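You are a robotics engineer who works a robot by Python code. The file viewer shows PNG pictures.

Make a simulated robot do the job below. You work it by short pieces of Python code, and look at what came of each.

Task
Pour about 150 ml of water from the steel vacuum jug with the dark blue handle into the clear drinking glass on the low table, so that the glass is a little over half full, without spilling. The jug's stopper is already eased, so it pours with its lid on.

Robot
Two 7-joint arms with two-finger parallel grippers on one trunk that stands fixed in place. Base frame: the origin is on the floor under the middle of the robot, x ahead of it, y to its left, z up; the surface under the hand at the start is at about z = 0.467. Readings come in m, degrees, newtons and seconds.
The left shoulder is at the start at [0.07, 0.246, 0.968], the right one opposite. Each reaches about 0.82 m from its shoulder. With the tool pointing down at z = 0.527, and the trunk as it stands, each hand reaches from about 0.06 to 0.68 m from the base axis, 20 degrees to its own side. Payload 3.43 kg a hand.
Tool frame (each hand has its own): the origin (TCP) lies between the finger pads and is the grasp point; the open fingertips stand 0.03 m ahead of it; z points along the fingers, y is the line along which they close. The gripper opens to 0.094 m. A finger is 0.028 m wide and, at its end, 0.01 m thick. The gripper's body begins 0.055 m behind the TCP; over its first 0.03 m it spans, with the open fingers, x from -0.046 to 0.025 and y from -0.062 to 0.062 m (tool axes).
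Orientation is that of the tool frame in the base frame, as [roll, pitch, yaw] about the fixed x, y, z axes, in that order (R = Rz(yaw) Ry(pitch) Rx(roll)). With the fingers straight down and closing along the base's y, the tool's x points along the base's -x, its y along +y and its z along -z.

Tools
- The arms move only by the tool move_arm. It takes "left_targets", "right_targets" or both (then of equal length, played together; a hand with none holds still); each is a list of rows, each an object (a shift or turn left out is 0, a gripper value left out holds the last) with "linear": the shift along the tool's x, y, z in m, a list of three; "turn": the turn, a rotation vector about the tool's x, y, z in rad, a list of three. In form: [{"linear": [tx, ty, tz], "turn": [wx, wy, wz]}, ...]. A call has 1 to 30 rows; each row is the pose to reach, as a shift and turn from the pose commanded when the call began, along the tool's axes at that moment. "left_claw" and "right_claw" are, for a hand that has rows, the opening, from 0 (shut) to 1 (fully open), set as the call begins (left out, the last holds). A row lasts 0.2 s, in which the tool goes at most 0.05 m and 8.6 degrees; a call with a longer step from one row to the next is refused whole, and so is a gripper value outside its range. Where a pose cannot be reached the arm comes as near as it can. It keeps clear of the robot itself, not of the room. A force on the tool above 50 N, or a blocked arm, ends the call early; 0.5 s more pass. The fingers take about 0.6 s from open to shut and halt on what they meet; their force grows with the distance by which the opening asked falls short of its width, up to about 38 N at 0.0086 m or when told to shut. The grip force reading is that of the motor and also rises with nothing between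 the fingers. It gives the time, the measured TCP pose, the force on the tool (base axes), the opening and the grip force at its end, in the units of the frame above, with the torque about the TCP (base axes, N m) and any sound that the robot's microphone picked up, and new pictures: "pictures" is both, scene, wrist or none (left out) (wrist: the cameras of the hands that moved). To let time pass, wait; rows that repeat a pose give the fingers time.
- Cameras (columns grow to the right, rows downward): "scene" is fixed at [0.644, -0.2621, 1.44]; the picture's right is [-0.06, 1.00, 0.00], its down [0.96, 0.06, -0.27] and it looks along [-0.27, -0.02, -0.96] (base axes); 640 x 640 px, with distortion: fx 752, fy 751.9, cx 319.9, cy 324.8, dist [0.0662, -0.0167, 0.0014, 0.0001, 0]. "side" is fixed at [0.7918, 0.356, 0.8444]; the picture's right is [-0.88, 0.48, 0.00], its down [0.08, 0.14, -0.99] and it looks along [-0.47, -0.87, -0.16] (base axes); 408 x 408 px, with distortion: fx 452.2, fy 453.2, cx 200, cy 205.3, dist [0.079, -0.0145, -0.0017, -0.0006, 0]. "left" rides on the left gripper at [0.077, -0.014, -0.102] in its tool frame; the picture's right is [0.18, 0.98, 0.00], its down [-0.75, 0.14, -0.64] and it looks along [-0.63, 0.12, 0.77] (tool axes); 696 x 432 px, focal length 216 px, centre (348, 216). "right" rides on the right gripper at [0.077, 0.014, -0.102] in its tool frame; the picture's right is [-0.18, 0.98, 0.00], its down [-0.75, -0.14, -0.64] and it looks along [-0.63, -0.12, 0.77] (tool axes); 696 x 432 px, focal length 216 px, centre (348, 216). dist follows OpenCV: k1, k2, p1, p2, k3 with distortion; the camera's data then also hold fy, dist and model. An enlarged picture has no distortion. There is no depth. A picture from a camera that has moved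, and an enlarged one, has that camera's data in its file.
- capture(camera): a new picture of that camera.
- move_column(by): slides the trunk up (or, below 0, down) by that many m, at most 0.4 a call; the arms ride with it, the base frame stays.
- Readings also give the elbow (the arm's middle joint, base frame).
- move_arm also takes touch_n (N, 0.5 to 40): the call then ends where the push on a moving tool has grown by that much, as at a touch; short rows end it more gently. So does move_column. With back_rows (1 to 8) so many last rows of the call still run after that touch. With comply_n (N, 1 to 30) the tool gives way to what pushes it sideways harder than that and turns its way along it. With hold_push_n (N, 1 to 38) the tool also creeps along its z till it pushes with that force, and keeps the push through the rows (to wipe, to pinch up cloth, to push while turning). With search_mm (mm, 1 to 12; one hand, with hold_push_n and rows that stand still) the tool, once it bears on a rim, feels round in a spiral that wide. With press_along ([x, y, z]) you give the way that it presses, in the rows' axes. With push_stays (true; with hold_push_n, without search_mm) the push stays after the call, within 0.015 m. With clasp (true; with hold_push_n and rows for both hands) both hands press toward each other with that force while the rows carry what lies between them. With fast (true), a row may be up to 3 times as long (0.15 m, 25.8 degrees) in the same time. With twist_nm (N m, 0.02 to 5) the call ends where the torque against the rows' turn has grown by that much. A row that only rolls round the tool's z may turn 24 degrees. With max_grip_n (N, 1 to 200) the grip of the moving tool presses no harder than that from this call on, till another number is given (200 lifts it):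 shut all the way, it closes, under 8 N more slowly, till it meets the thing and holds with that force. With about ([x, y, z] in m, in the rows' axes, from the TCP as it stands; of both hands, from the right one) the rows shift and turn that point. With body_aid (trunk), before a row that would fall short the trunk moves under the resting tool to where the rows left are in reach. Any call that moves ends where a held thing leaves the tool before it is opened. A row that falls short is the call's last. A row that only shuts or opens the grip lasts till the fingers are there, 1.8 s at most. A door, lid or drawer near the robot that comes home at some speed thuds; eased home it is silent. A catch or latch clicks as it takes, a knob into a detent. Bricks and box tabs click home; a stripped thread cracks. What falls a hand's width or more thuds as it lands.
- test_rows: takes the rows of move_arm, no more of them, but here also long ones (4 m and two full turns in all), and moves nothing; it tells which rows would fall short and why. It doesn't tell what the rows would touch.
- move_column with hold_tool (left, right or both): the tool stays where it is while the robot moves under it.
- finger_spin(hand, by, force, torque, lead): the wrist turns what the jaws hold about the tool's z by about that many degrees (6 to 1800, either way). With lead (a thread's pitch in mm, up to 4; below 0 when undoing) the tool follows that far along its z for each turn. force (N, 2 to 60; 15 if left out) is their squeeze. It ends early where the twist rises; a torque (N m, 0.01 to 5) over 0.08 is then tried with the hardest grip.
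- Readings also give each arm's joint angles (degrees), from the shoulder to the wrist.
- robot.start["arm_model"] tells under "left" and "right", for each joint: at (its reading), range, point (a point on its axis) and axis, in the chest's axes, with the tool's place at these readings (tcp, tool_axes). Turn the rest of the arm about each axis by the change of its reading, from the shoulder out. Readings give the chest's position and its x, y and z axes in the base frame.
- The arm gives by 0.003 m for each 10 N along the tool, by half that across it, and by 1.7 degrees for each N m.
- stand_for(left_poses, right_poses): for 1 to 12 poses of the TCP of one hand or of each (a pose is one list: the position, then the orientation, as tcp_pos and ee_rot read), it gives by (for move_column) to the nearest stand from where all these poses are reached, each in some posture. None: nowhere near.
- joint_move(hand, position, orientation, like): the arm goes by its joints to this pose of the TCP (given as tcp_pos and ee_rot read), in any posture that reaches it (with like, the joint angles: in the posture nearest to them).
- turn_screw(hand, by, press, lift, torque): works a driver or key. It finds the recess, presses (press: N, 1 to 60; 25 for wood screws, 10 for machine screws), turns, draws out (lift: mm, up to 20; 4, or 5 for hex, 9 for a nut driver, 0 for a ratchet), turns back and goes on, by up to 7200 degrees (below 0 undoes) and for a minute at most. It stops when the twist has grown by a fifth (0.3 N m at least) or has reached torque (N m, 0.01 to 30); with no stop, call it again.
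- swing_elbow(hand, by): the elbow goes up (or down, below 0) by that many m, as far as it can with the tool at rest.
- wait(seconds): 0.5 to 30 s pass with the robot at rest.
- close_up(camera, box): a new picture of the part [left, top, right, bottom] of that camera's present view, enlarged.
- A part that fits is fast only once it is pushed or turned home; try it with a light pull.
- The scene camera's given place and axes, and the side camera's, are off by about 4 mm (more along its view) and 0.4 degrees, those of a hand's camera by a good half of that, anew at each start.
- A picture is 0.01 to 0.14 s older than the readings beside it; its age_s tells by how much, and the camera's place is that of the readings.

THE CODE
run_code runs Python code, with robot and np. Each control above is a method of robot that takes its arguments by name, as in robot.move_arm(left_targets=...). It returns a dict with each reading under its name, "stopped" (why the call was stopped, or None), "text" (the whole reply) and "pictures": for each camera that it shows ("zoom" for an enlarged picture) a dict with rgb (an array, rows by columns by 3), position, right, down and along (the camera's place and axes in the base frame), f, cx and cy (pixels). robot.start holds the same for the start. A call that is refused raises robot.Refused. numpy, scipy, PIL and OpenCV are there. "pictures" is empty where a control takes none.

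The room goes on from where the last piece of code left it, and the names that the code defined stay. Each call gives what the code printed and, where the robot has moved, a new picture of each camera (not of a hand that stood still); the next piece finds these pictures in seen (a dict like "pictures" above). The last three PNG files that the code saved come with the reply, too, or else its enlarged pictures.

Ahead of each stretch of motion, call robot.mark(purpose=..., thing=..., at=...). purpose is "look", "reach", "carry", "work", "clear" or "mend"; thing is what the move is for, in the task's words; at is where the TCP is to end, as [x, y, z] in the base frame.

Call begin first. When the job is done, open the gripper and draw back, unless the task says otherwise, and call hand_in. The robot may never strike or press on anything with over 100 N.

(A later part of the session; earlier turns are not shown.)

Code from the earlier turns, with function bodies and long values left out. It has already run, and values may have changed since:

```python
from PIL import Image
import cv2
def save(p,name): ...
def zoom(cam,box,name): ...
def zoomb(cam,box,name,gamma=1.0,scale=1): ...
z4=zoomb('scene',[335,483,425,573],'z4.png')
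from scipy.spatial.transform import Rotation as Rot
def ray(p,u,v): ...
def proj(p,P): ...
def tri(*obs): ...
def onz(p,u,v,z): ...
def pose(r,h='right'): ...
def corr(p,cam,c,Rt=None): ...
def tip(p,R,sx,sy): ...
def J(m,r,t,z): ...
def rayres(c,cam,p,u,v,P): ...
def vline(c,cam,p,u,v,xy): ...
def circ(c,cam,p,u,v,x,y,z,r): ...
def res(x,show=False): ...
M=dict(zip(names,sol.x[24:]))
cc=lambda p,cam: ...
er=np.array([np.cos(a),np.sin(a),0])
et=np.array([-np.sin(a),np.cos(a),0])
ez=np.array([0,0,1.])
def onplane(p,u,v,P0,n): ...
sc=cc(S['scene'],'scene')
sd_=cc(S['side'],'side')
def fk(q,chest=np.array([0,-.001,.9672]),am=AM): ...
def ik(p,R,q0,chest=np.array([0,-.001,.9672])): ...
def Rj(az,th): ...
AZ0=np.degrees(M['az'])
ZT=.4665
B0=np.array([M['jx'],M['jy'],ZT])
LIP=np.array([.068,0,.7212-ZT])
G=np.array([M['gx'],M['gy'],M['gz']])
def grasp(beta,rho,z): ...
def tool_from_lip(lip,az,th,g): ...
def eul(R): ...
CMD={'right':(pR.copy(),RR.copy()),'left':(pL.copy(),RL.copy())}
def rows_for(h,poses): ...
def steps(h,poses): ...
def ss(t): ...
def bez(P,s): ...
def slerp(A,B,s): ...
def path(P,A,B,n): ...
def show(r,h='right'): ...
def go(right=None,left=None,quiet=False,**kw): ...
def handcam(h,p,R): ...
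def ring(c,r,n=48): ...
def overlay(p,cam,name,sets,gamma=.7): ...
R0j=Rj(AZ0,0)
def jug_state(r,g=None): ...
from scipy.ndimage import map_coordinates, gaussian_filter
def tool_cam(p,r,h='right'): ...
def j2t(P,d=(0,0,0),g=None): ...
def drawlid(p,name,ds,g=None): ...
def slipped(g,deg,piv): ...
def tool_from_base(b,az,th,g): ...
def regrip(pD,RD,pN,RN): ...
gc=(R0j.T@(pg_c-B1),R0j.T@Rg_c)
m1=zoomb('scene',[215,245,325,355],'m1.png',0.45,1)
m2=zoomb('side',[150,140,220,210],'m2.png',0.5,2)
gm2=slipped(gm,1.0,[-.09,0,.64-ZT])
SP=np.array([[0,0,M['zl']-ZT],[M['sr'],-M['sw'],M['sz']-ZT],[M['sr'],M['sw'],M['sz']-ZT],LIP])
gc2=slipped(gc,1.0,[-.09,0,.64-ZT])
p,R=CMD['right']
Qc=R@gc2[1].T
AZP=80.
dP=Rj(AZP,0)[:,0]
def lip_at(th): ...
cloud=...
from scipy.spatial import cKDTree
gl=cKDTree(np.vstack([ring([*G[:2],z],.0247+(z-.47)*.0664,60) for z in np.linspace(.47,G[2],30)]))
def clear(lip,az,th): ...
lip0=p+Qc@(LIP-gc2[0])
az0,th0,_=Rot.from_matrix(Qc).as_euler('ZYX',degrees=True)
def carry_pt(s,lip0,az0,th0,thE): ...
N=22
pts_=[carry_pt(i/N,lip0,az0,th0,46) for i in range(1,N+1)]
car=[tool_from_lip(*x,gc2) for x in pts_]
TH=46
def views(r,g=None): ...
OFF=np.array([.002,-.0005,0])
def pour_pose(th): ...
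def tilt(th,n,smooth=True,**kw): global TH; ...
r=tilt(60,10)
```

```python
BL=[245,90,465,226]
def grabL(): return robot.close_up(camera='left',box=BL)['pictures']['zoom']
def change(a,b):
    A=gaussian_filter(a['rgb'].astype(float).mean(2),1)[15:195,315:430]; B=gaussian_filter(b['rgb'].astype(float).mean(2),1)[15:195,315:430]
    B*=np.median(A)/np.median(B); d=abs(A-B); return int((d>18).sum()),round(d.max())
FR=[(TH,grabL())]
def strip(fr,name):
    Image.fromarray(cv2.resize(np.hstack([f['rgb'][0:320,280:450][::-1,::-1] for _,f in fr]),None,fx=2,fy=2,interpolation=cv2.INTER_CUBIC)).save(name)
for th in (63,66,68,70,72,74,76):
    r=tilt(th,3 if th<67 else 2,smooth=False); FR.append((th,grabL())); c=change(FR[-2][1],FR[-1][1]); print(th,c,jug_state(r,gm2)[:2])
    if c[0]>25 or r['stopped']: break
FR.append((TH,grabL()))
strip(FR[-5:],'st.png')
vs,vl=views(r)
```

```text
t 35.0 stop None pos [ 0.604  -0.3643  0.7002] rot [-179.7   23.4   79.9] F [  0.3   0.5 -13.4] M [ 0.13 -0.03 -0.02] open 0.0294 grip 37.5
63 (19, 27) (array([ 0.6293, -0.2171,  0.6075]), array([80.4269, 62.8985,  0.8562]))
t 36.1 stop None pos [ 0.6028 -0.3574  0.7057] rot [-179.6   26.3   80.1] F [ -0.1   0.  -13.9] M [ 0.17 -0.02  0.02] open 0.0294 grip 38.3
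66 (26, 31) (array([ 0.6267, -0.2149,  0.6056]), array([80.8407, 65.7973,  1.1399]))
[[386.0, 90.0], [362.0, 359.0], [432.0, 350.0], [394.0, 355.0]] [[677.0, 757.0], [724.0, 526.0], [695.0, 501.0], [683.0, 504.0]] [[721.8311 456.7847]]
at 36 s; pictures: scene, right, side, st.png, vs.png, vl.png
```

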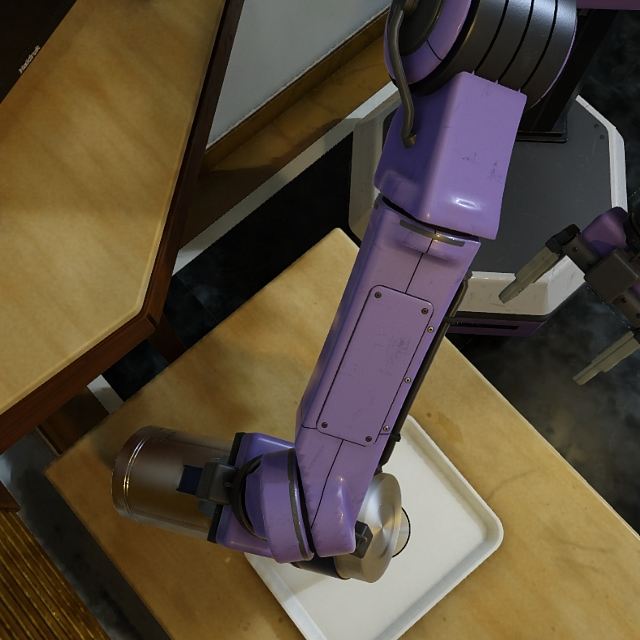

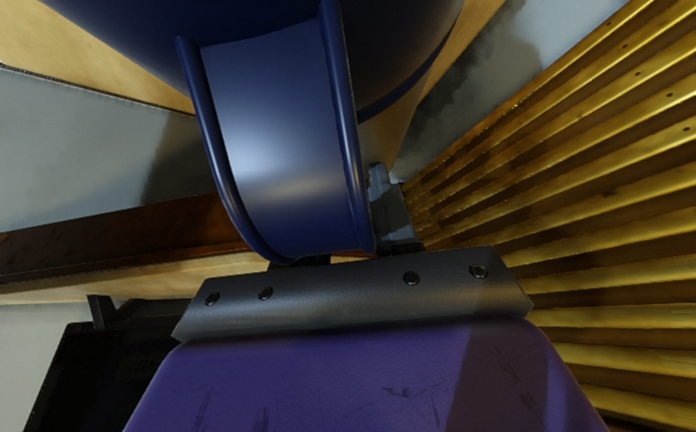

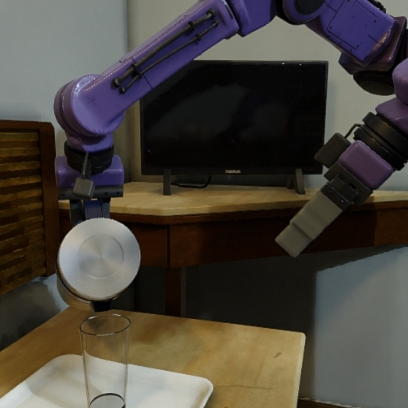

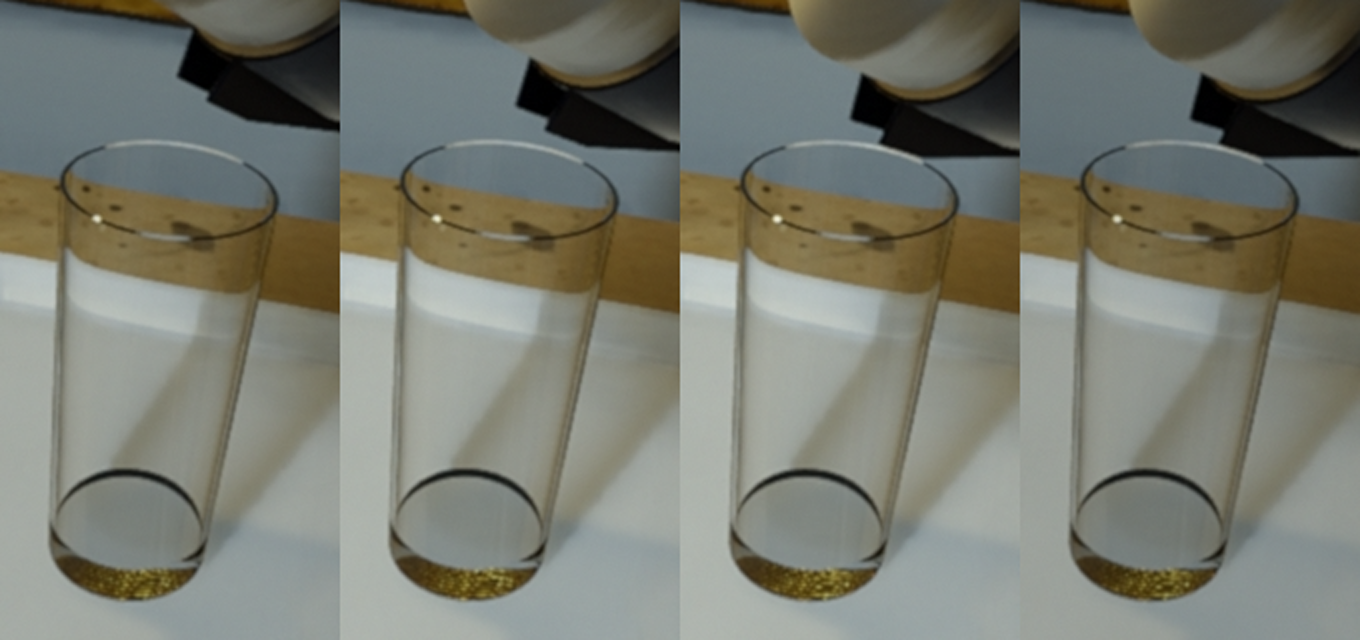

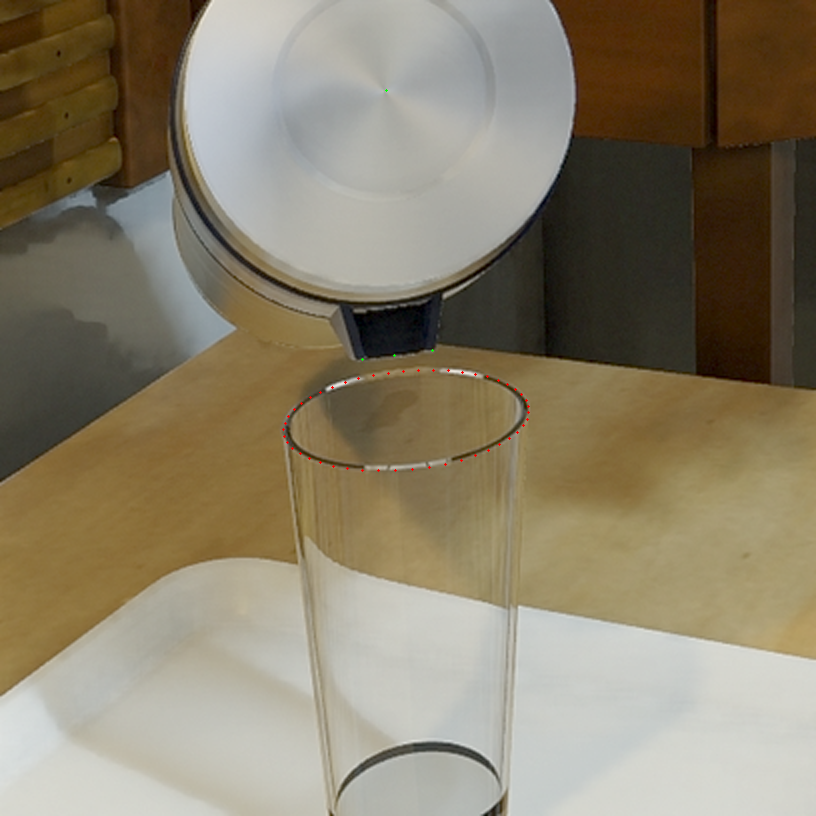

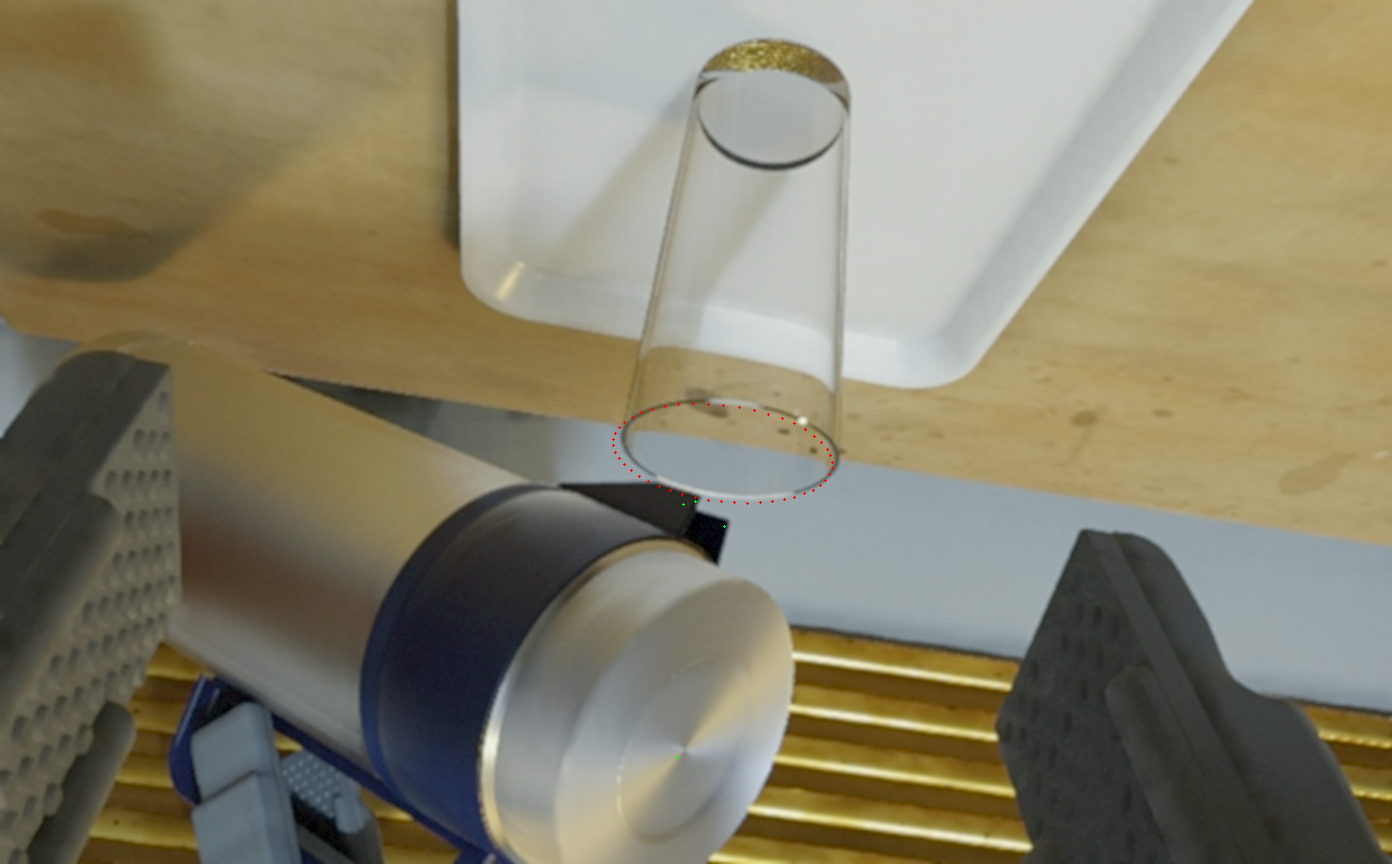

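```python
def change(a,b):
    A=gaussian_filter(a['rgb'].astype(float).mean(2),1)[52:195,315:430]; B=gaussian_filter(b['rgb'].astype(float).mean(2),1)[52:195,315:430]
    B*=np.median(A)/np.median(B); d=abs(A-B); return int((d>18).sum()),round(d.max())
print([change(a[1],b[1]) for a,b in zip(FR,FR[1:])])
for th in (68,70,72,74,76,78):
    r=tilt(th,2,smooth=False); FR.append((th,grabL())); c=change(FR[-2][1],FR[-1][1]); print(th,c,jug_state(r,gm2)[:2])
    if c[0]>40 or r['stopped']: break
FR.append((TH,grabL()))
strip(FR[-4:],'st.png'); print(r['text'])
vs,vl=views(r)
```

```text
[(0, 7), (0, 11), (0, 2)]
t 37.0 stop None pos [ 0.6046 -0.3553  0.7101] rot [-179.8   28.3   80. ] F [  0.    0.5 -12.4] M [ 0.17 -0.04  0.  ] open 0.0294 grip 37.8
68 (11, 21) (array([ 0.6282, -0.2164,  0.605 ]), array([80.4669, 67.7991,  0.7423]))
t 37.8 stop None pos [ 0.604  -0.3513  0.7147] rot [-179.7   30.2   80.4] F [  0.    0.2 -13.5] M [ 0.2  -0.03 -0.01] open 0.0294 grip 37.8
70 (3, 19) (array([ 0.626 , -0.2157,  0.605 ]), array([81.0918, 69.6981,  1.036 ]))
t 39.0 stop None pos [ 0.6054 -0.3453  0.7204] rot [-179.8   32.5   80.3] F [  0.2  -1.3 -13.3] M [ 0.21 -0.05 -0.02] open 0.0294 grip 38.1
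72 (0, 11) (array([ 0.6269, -0.2142,  0.6052]), array([80.8709, 71.9989,  0.853 ]))
t 39.8 stop None pos [ 0.6045 -0.3411  0.7239] rot [179.8  34.4  80.1] F [  0.2  -0.4 -13.5] M [ 0.22 -0.03 -0.02] open 0.0294 grip 38.2
74 (19, 23) (array([ 0.626 , -0.2139,  0.6044]), array([79.8187, 73.8998, -0.2689]))
t 41.9 stop None pos [ 0.6048 -0.3373  0.7288] rot [-179.9   36.5   80.1] F [  0.7   0.3 -12.3] M [ 0.27 -0.06  0.03] open 0.0294 grip 37.6
76 (1420, 94) (array([ 0.6254, -0.2145,  0.6047]), array([80.5663, 75.9995,  0.6853]))
t: 41.9
left_tcp_pos: [0.4267, -0.0436, 0.742]
left_ee_rot: [-179.9, 39.9, 131.9]
left_force: [0.3, -0.5, 0.8]
left_moment: [-0.02, 0.0, -0.01]
left_opening: 0.0941
left_grasp_force: 0.0
left_joint angles: [104.2, 27.3, 63.1, 124.0, 34.6, 51.2, -122.9]
left_elbow: [0.3358, 0.3559, 1.0204]
right_tcp_pos: [0.6048, -0.3373, 0.7288]
right_ee_rot: [-179.9, 36.5, 80.1]
right_force: [0.7, 0.3, -12.3]
right_moment: [0.27, -0.06, 0.03]
right_opening: 0.0294
right_grasp_force: 37.6
right_joint angles: [114.2, -13.6, -16.5, 64.3, 3.0, -72.0, 133.2]
right_elbow: [0.3413, -0.1854, 1.0567]
right joints allow a turn about the tool's z of: [40.0, -340.0]
trunk travel left (down, up): [-0.549, 0.291]
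chest position: [0.0027, -0.001, 0.9681]
chest axes: [[1.0, 0.0, -0.0019], [0.0, 1.0, 0.001], [0.0019, -0.001, 1.0]]
[[399.0, 117.0], [368.0, 369.0], [438.0, 360.0], [399.0, 358.0]] [[719.0, 743.0], [725.0, 516.0], [696.0, 490.0], [681.0, 500.0]] [[721.8364 456.7443]]
at 45 s; pictures: scene, right, side, st.png, vs.png, vl.png
```

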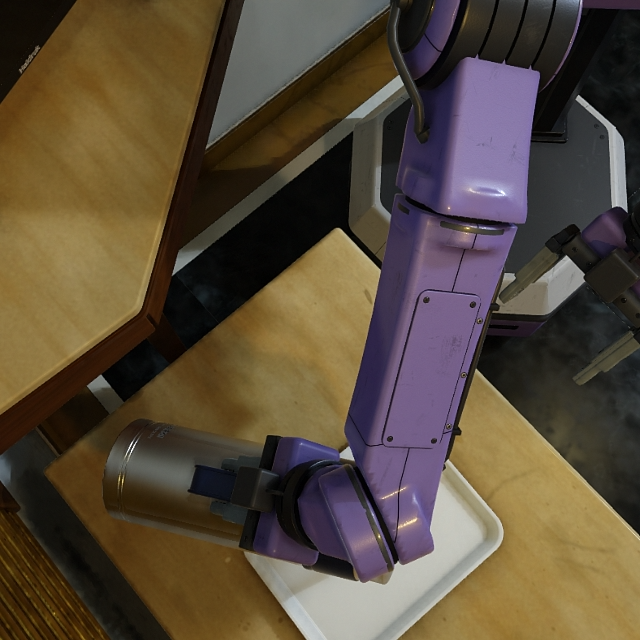

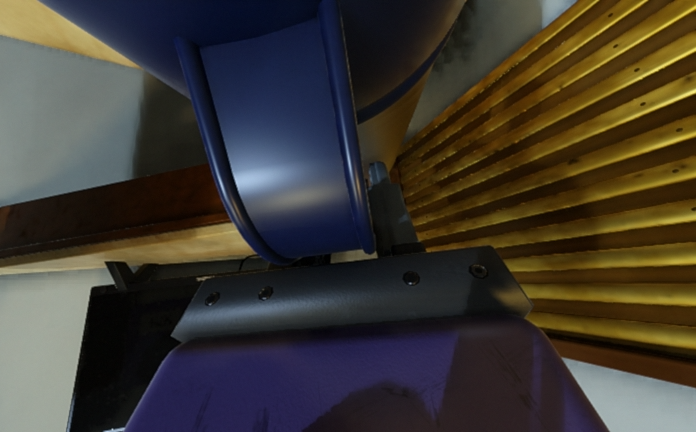

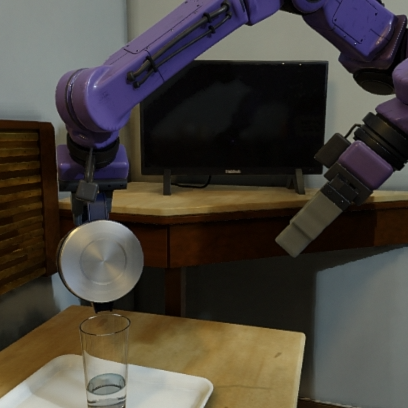

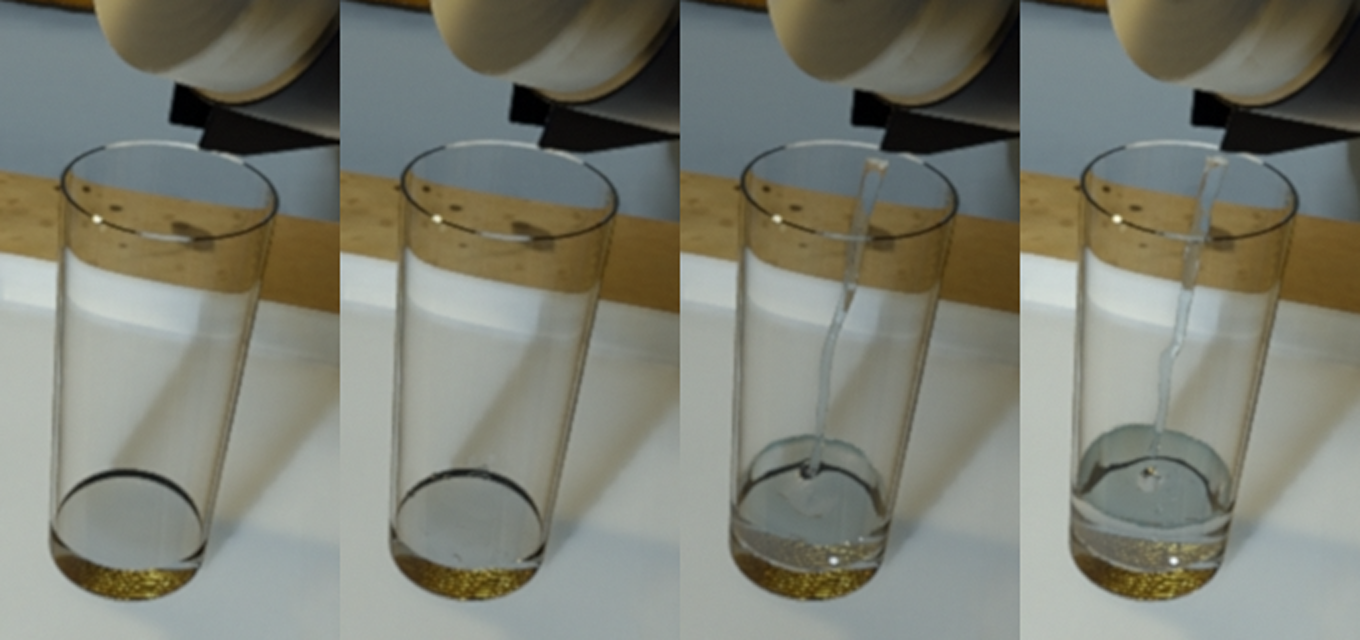

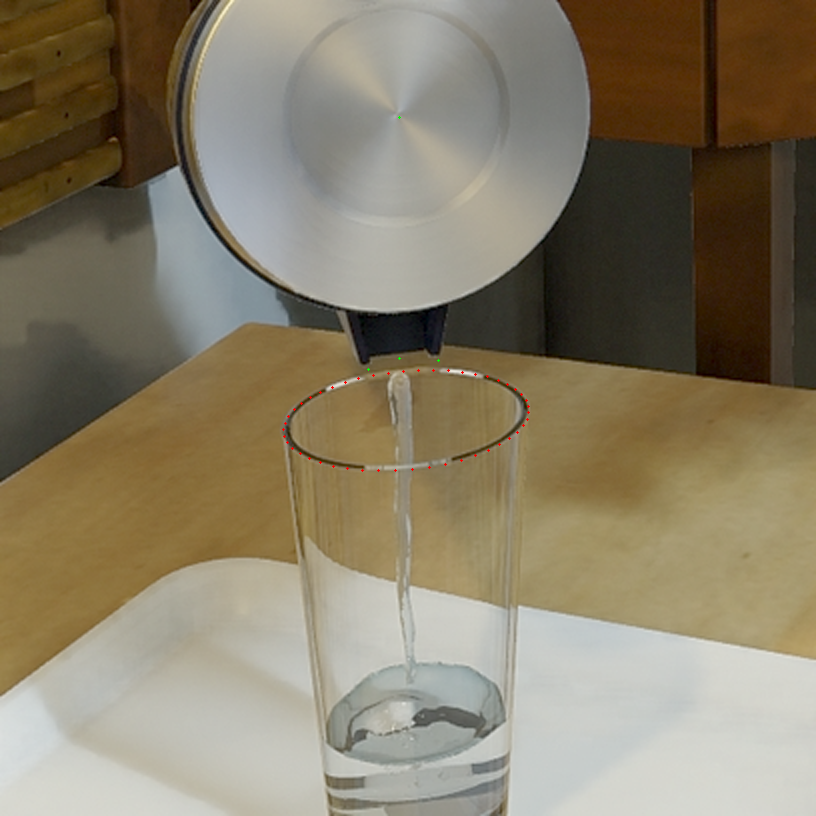

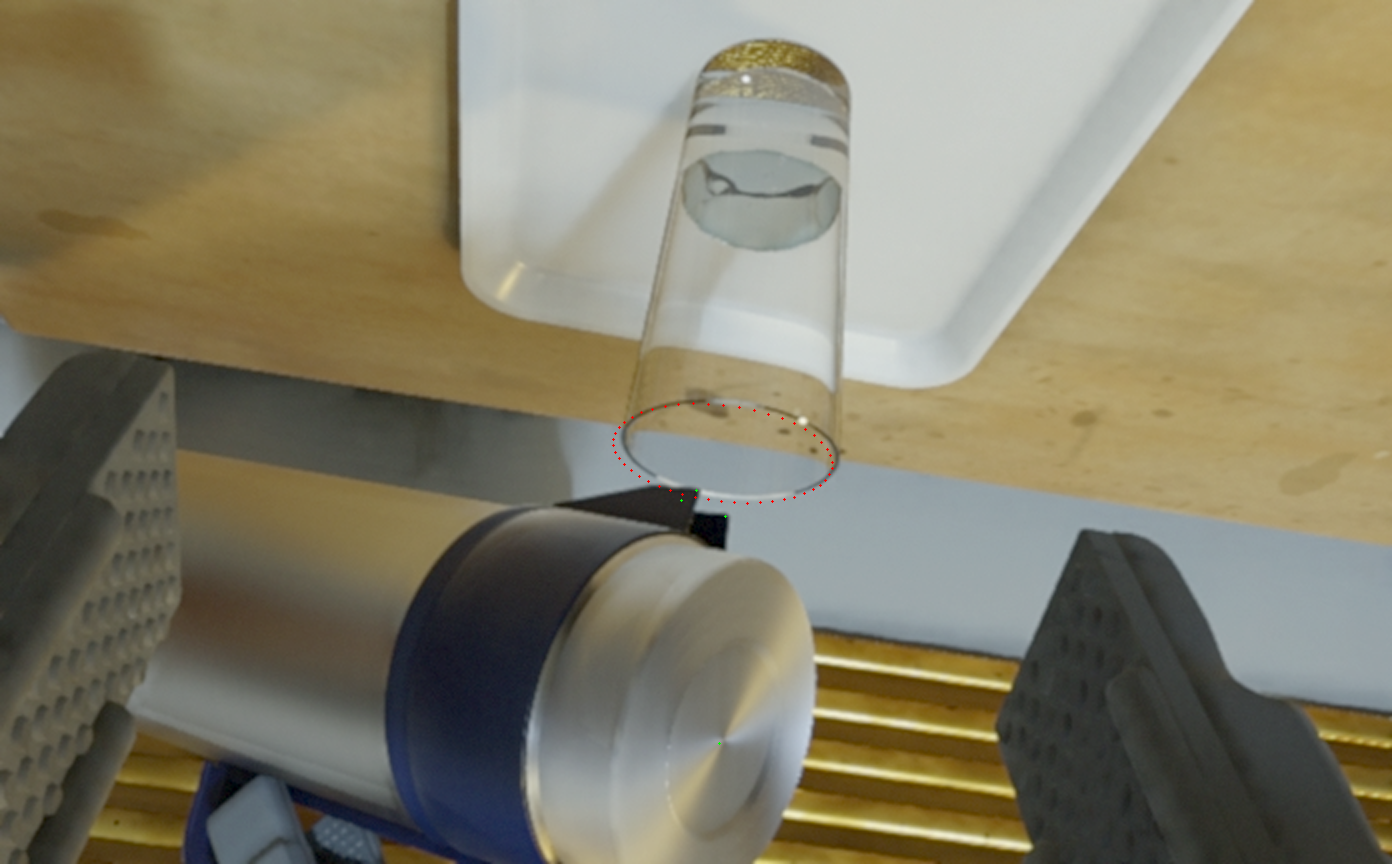

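```python
ZF=.4785
rin=lambda z:.0235+(z-.480)*.0668
def vol(z): a,b=rin(ZF),rin(z); return np.pi*(z-ZF)/3*(a*a+a*b+b*b)*1e6
BS=[55,305,158,408]
def grabS(name='gs.png'): return zoomb('side',BS,name,0.9,2)
gs=grabS()
for z in np.arange(.48,.595,.005):
    uv=proj(cc(gs,'side'),ring([*G[:2],z],rin(z),120)); print(round(z,3),round(vol(z)),uv[:,1].min().round(),uv[:,1].max().round())
print(vol(G[2]))
print('inner rim',np.linalg.norm(onz(cc(z4,'scene'),119,315,G[2])-onz(cc(z4,'scene'),523,328,G[2]))/2)
```

```text
0.48 3 701.0 862.0
0.485 11 674.0 836.0
0.49 20 647.0 809.0
0.495 30 620.0 782.0
0.5 39 593.0 756.0
0.505 49 565.0 729.0
0.51 59 538.0 702.0
0.515 70 511.0 674.0
0.52 80 484.0 647.0
0.525 91 456.0 620.0
0.53 102 429.0 592.0
0.535 114 402.0 565.0
0.54 125 374.0 537.0
0.545 137 347.0 510.0
0.55 150 319.0 482.0
0.555 162 292.0 454.0
0.56 175 264.0 426.0
0.565 189 237.0 397.0
0.57 202 209.0 369.0
0.575 216 181.0 341.0
0.58 230 153.0 312.0
0.585 245 126.0 283.0
0.59 259 98.0 255.0
266.34526618517145
inner rim 0.03075396023375075
at 45 s; pictures: gs.png
```

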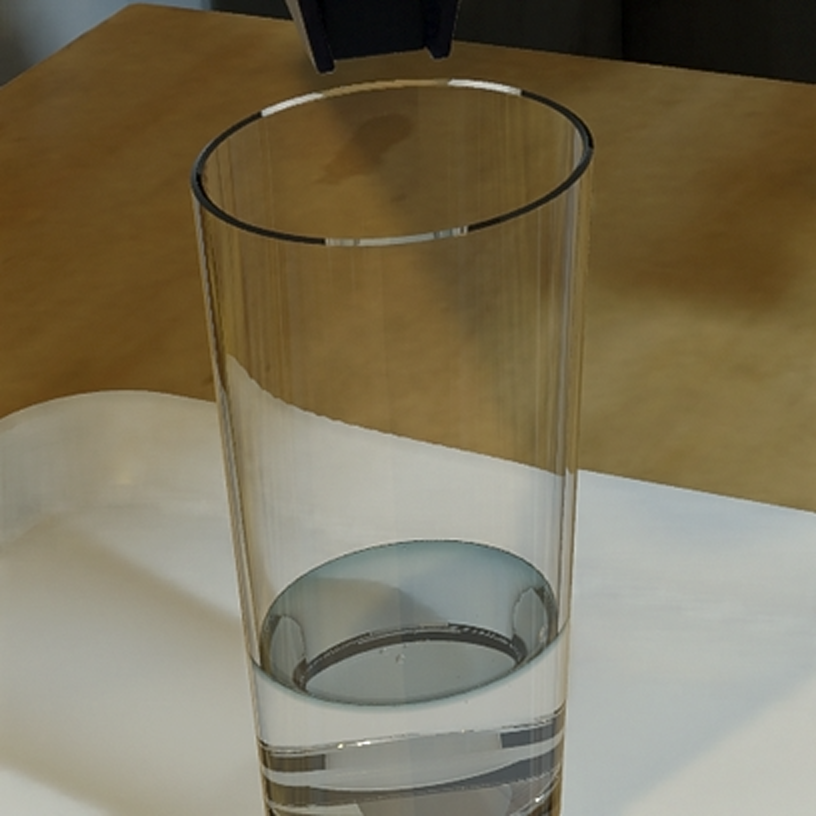

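```python
r=tilt(78.5,6)
import time; time.sleep(3)
gs=grabS(); print(jug_state(r,gm2)[:2])
```

```text
t 46.4 stop None pos [ 0.6058 -0.3336  0.7325] rot [-179.9   38.6   80.1] F [ -0.6  -1.  -12.8] M [ 0.3  -0.02  0.03] open 0.0294 grip 38.1
(array([ 0.6256, -0.2154,  0.6039]), array([80.6471, 78.0994,  0.7682]))
at 50 s; pictures: scene, right, side, gs.png
```

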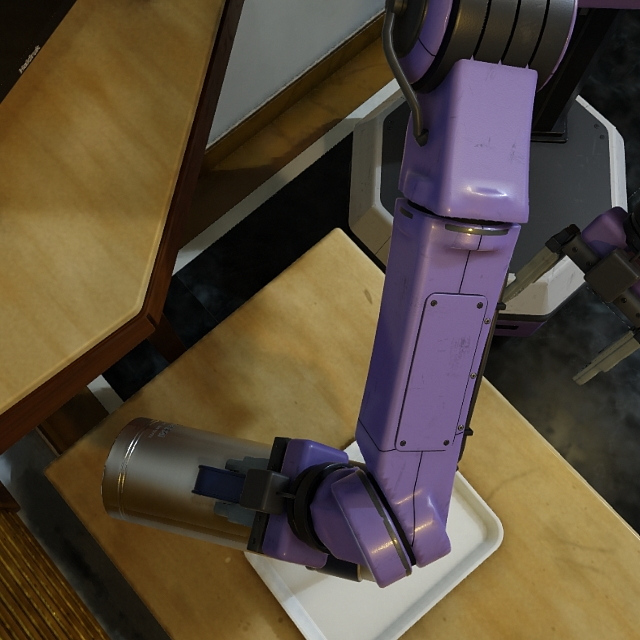

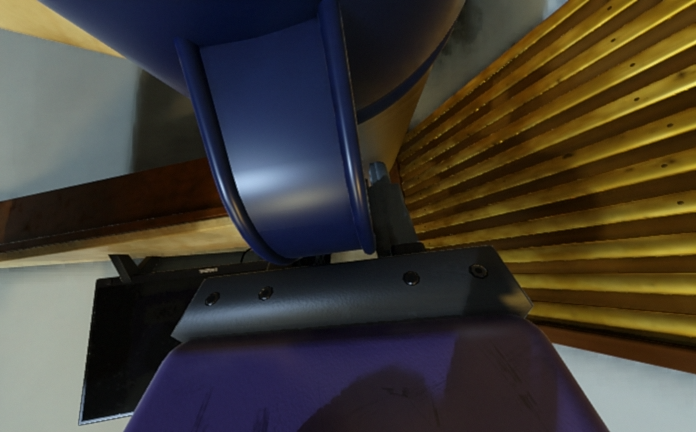

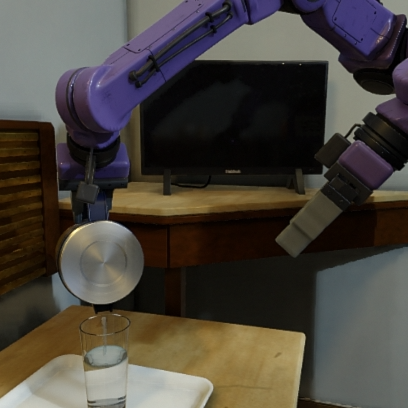

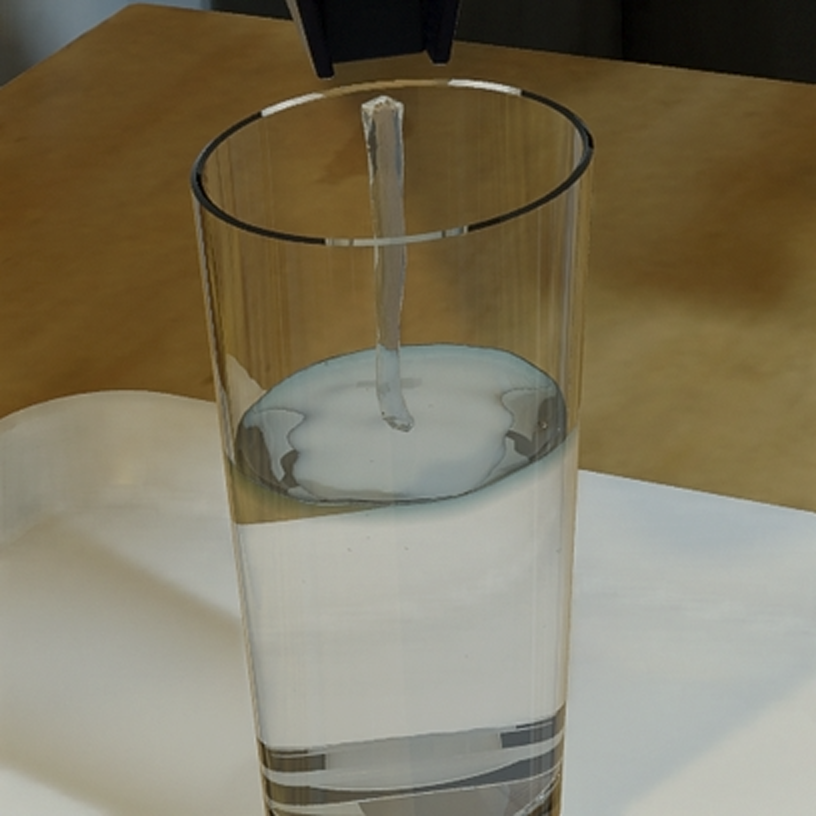

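```python
r=tilt(66,6)
gs=grabS(); print(jug_state(r,gm2)[:2])
vs,vl=views(r)
```

```text
t 53.3 stop None pos [ 0.6019 -0.3581  0.7054] rot [-179.5   26.8   80.2] F [ -0.5  -0.5 -12.5] M [ 0.12 -0.03  0.01] open 0.0294 grip 37.4
(array([ 0.6254, -0.2164,  0.604 ]), array([81.1135, 66.296 ,  1.378 ]))
[[389.0, 94.0], [366.0, 362.0], [436.0, 353.0], [397.0, 358.0]] [[673.0, 750.0], [718.0, 520.0], [689.0, 495.0], [676.0, 499.0]] [[721.3938 456.6299]]
at 53 s; pictures: scene, right, side, gs.png, vs.png, vl.png
```

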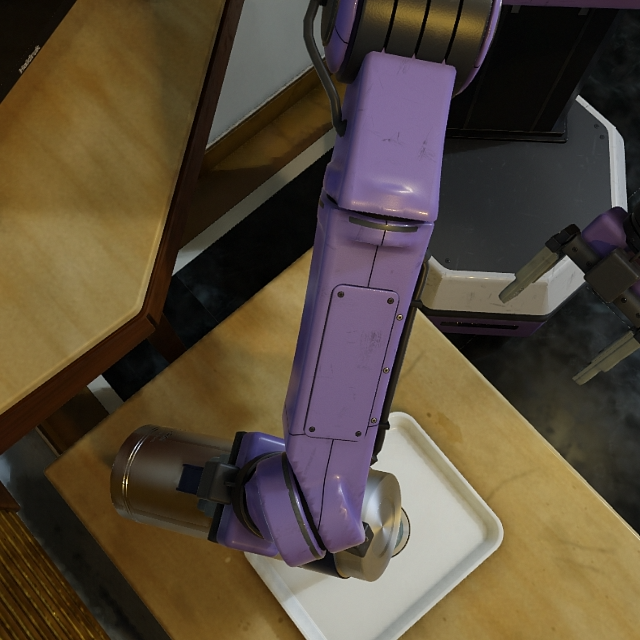

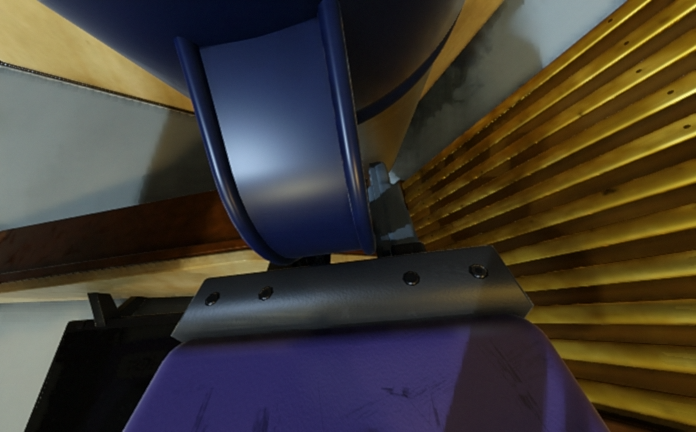

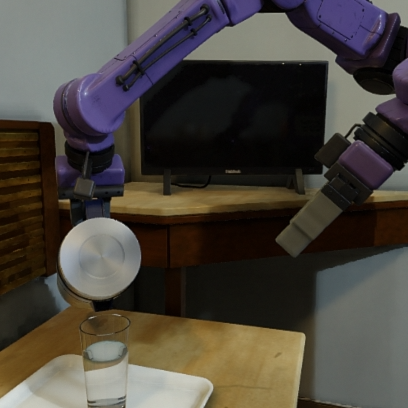

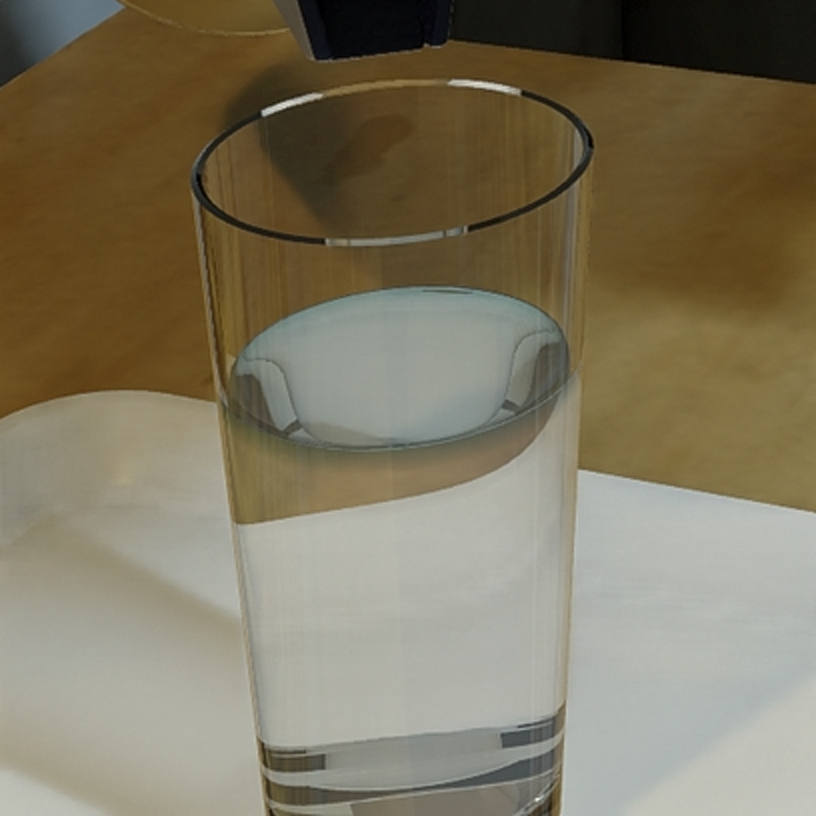

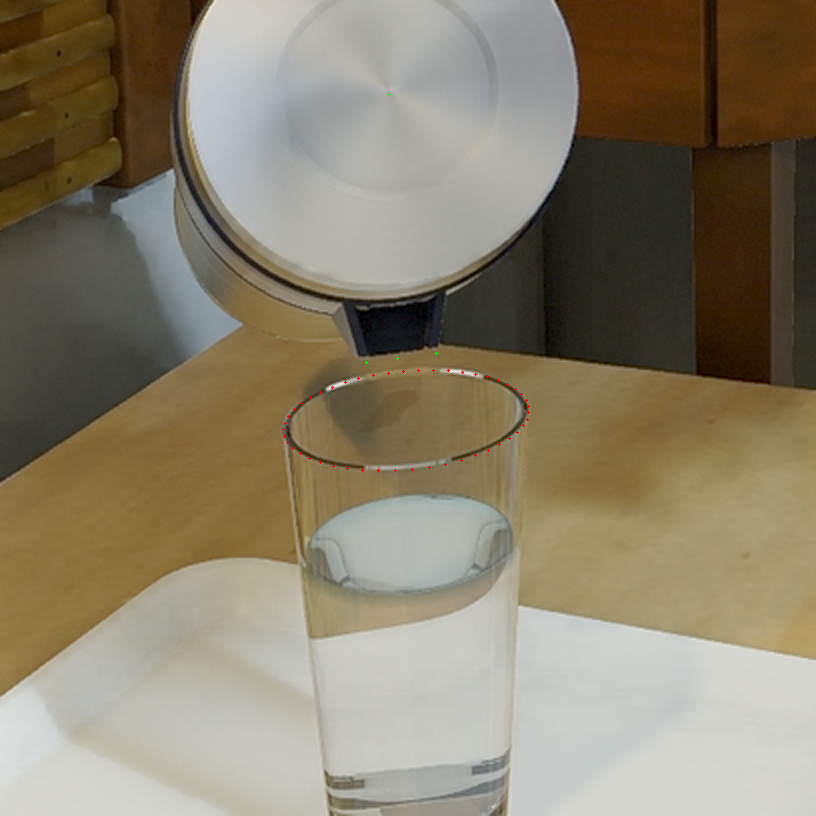

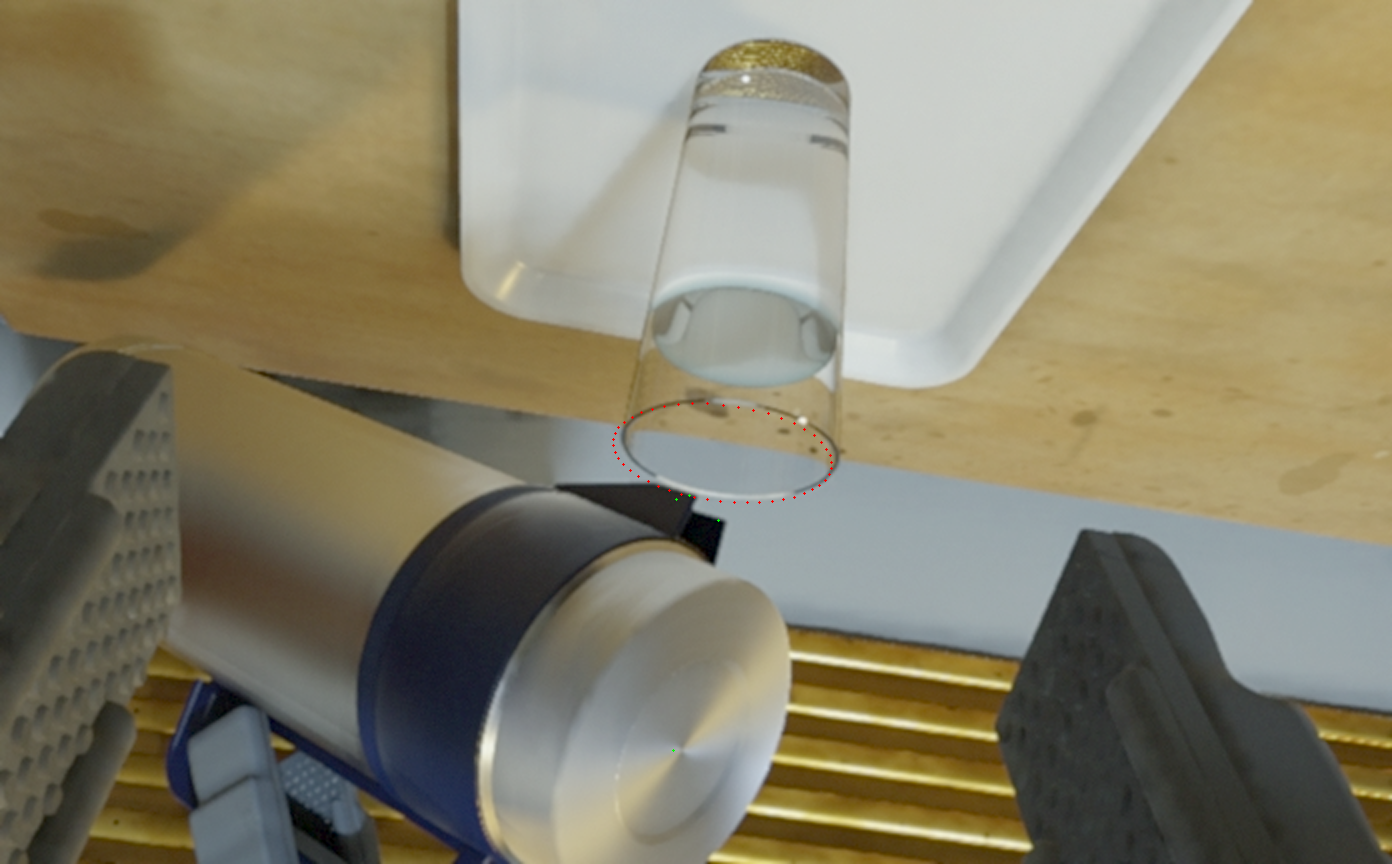

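```python
B2=B0+er*.036-et*.003
lipE=B2+R0j@LIP; lipH=lipE+ez*.04-et*.008
def back_pt(s):
    th=66*(1-ss(s/.72)); u=ss((s-.22)/.66); az=AZP+(AZ0-AZP)*ss((s-.27)/.6)
    L=lip_at(th)+OFF*ss((th-46)/15)
    xy=bez([L[:2],[.52,-.235],lipE[:2]],u)
    z=L[2]+.006*ss(s/.1)+(lipE[2]+.004-lip_at(0)[2]-.006)*ss((s-.72)/.28)
    return np.r_[xy,z],az,th
N=28; bp=[back_pt(i/N) for i in range(1,N+1)]; bk=[tool_from_lip(*x,gc2) for x in bp]
for x,ps in zip(bp,bk): print(x[0],round(x[1]),round(x[2]),clear(*x),ps[0])
pE,RE=tool_from_base(B2-ez*.003,AZ0,0,gc2)
print(steps('right',bk)); print(robot.test_rows(right_targets=rows_for('right',bk+[(pE,RE)]))['text'])
print(r['right_joint angles'],r['right_elbow'])
```

```text
[ 0.6267 -0.2167  0.6074] 80 66 [0.013  0.5137 0.0741 0.0853] [ 0.6012 -0.359   0.7054]
[ 0.6267 -0.2167  0.6112] 80 64 [0.0163 0.512  0.0745 0.0858] [ 0.6008 -0.3613  0.7058]
[ 0.6267 -0.2167  0.6165] 80 62 [0.0208 0.5086 0.0754 0.0867] [ 0.6002 -0.3646  0.7055]
[ 0.6266 -0.2166  0.6265] 80 59 [0.0297 0.5074 0.077  0.0881] [ 0.5994 -0.3688  0.7081]
[ 0.6262 -0.2165  0.6396] 80 56 [0.0411 0.5073 0.0791 0.0907] [ 0.5981 -0.3731  0.7119]
[ 0.6254 -0.2163  0.6542] 80 52 [0.0502 0.5074 0.0823 0.0944] [ 0.5966 -0.3774  0.7155]
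[ 0.6235 -0.2164  0.6694] 80 48 [0.0576 0.5075 0.086  0.0999] [ 0.594  -0.3816  0.7183]
[ 0.6189 -0.2173  0.6847] 80 43 [0.064  0.5075 0.0888 0.1075] [ 0.5891 -0.3858  0.7201]
[ 0.6114 -0.2188  0.6995] 81 38 [0.0689 0.5076 0.0922 0.1153] [ 0.584  -0.3901  0.7204]
[ 0.6013 -0.2212  0.7132] 83 33 [0.072  0.5077 0.0964 0.1238] [ 0.5792 -0.3944  0.7193]
[ 0.589  -0.2244  0.7254] 85 28 [0.0737 0.5078 0.1009 0.1329] [ 0.5748 -0.3983  0.7166]
[ 0.5749 -0.2286  0.7359] 89 24 [0.0742 0.5079 0.1051 0.1434] [ 0.5705 -0.4017  0.7124]
[ 0.5594 -0.2339  0.7444] 92 19 [0.0741 0.508  0.1079 0.1552] [ 0.5661 -0.4044  0.7071]
[ 0.5428 -0.2402  0.7511] 97 15 [0.0746 0.508  0.1091 0.1683] [ 0.5614 -0.4066  0.7009]
[ 0.5256 -0.2475  0.7559] 101 11 [0.0768 0.5081 0.1076 0.1824] [ 0.556  -0.4082  0.6943]
[ 0.5082 -0.2558  0.7592] 105 7 [0.0812 0.5082 0.1035 0.1965] [ 0.55   -0.4097  0.6877]
[ 0.4909 -0.2647  0.7612] 110 4 [0.0883 0.5082 0.0963 0.2099] [ 0.5433 -0.4113  0.6817]
[ 0.4742 -0.2741  0.7623] 114 2 [0.0979 0.5083 0.0881 0.2215] [ 0.5362 -0.4133  0.6768]
[ 0.4586 -0.2835  0.7628] 118 1 [0.1091 0.5083 0.0796 0.2302] [ 0.5292 -0.416   0.6734]
[ 0.4443 -0.2926  0.763 ] 122 0 [0.1207 0.5083 0.0702 0.2353] [ 0.5229 -0.4194  0.672 ]
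[ 0.432  -0.3009  0.7618] 125 0 [0.1316 0.5071 0.0622 0.2373] [ 0.5174 -0.4232  0.6707]
[ 0.422  -0.3079  0.7577] 128 0 [0.1407 0.503  0.0556 0.2389] [ 0.5127 -0.4263  0.6667]
[ 0.4147 -0.3132  0.7517] 129 0 [0.1476 0.497  0.0507 0.24  ] [ 0.509  -0.4287  0.6607]
[ 0.4105 -0.3162  0.7447] 130 0 [0.1517 0.49   0.0478 0.2407] [ 0.5066 -0.4303  0.6536]
[ 0.4098 -0.3168  0.7376] 130 0 [0.1526 0.4829 0.0471 0.2408] [ 0.506  -0.4308  0.6465]
[ 0.4098 -0.3168  0.7313] 130 0 [0.1526 0.4766 0.0471 0.2408] [ 0.506  -0.4308  0.6403]
[ 0.4098 -0.3168  0.7269] 130 0 [0.1526 0.4722 0.0471 0.2408] [ 0.506  -0.4308  0.6358]
[ 0.4098 -0.3168  0.7252] 130 0 [0.1526 0.4705 0.0471 0.2408] [ 0.506  -0.4308  0.6342]
(np.float64(0.009128564602218094), np.float64(5.972365598243951))
every row is in reach
[115.4, -4.3, -10.8, 66.3, -0.4, -65.1, 127.5] [0.3462, -0.2322, 1.0698]
at 53 s; pictures: scene, side
```

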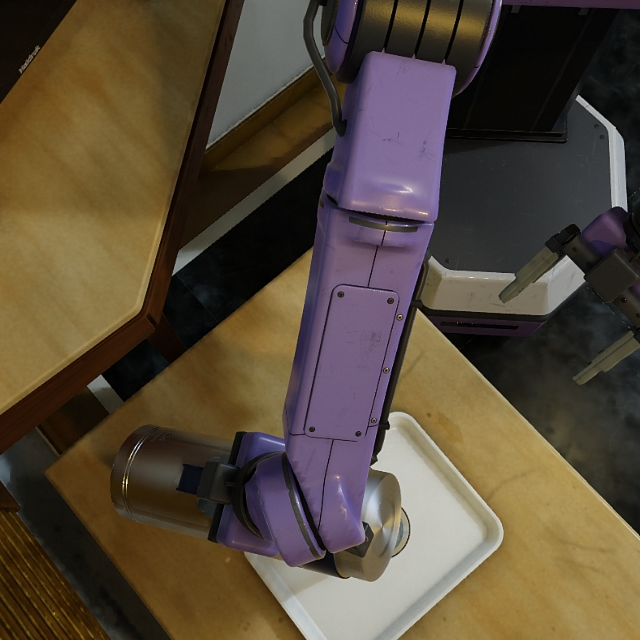

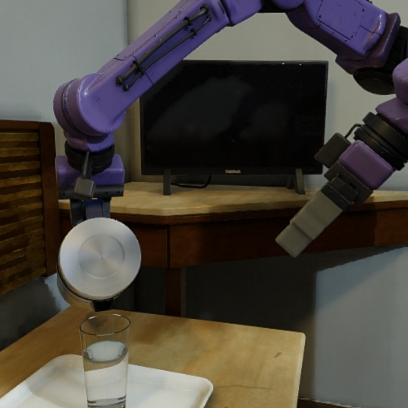

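```python
robot.mark(purpose='carry',thing='steel vacuum jug',at=(pE+ez*.003).tolist())
r=go(right=bk); print(jug_state(r,gm2)[:3])
if not r['stopped']:
    p0,R0=CMD['right']
    r=go(right=[(p0-ez*d,R0) for d in (.003,.0055,.0075,.009)],touch_n=8); print(jug_state(r,gm2)[:3])
k2=zoomb('side',[50,140,270,360],'k2.png',0.5,2)
```

```text
t 59.9 stop None pos [ 0.5108 -0.4332  0.6336] rot [-179.7  -39.4  130. ] F [  0.5  -0.4 -11.8] M [-0.7  -0.59  0.02] open 0.0294 grip 38.2
(array([ 0.4132, -0.3183,  0.7241]), array([130.24  ,   0.0995,   0.3876]), array([ 0.4561, -0.3717,  0.4695]))
t 61.1 stop stopped in row 4 (right hand): the force on the tool changed by as much as was asked; the commanded pose now lies on the row's line, as far along as the tool got pos [ 0.514  -0.4346  0.6298] rot [-179.7  -40.5  130.1] F [  1.4   0.  -11.1] M [-0.7  -0.57 -0.01] open 0.0294 grip 37.6
(array([ 0.4174, -0.3212,  0.7232]), array([130.3401,  -1.0005,   0.383 ]), array([ 0.4572, -0.3708,  0.4673]))
at 61 s; pictures: scene, right, side, k2.png
```

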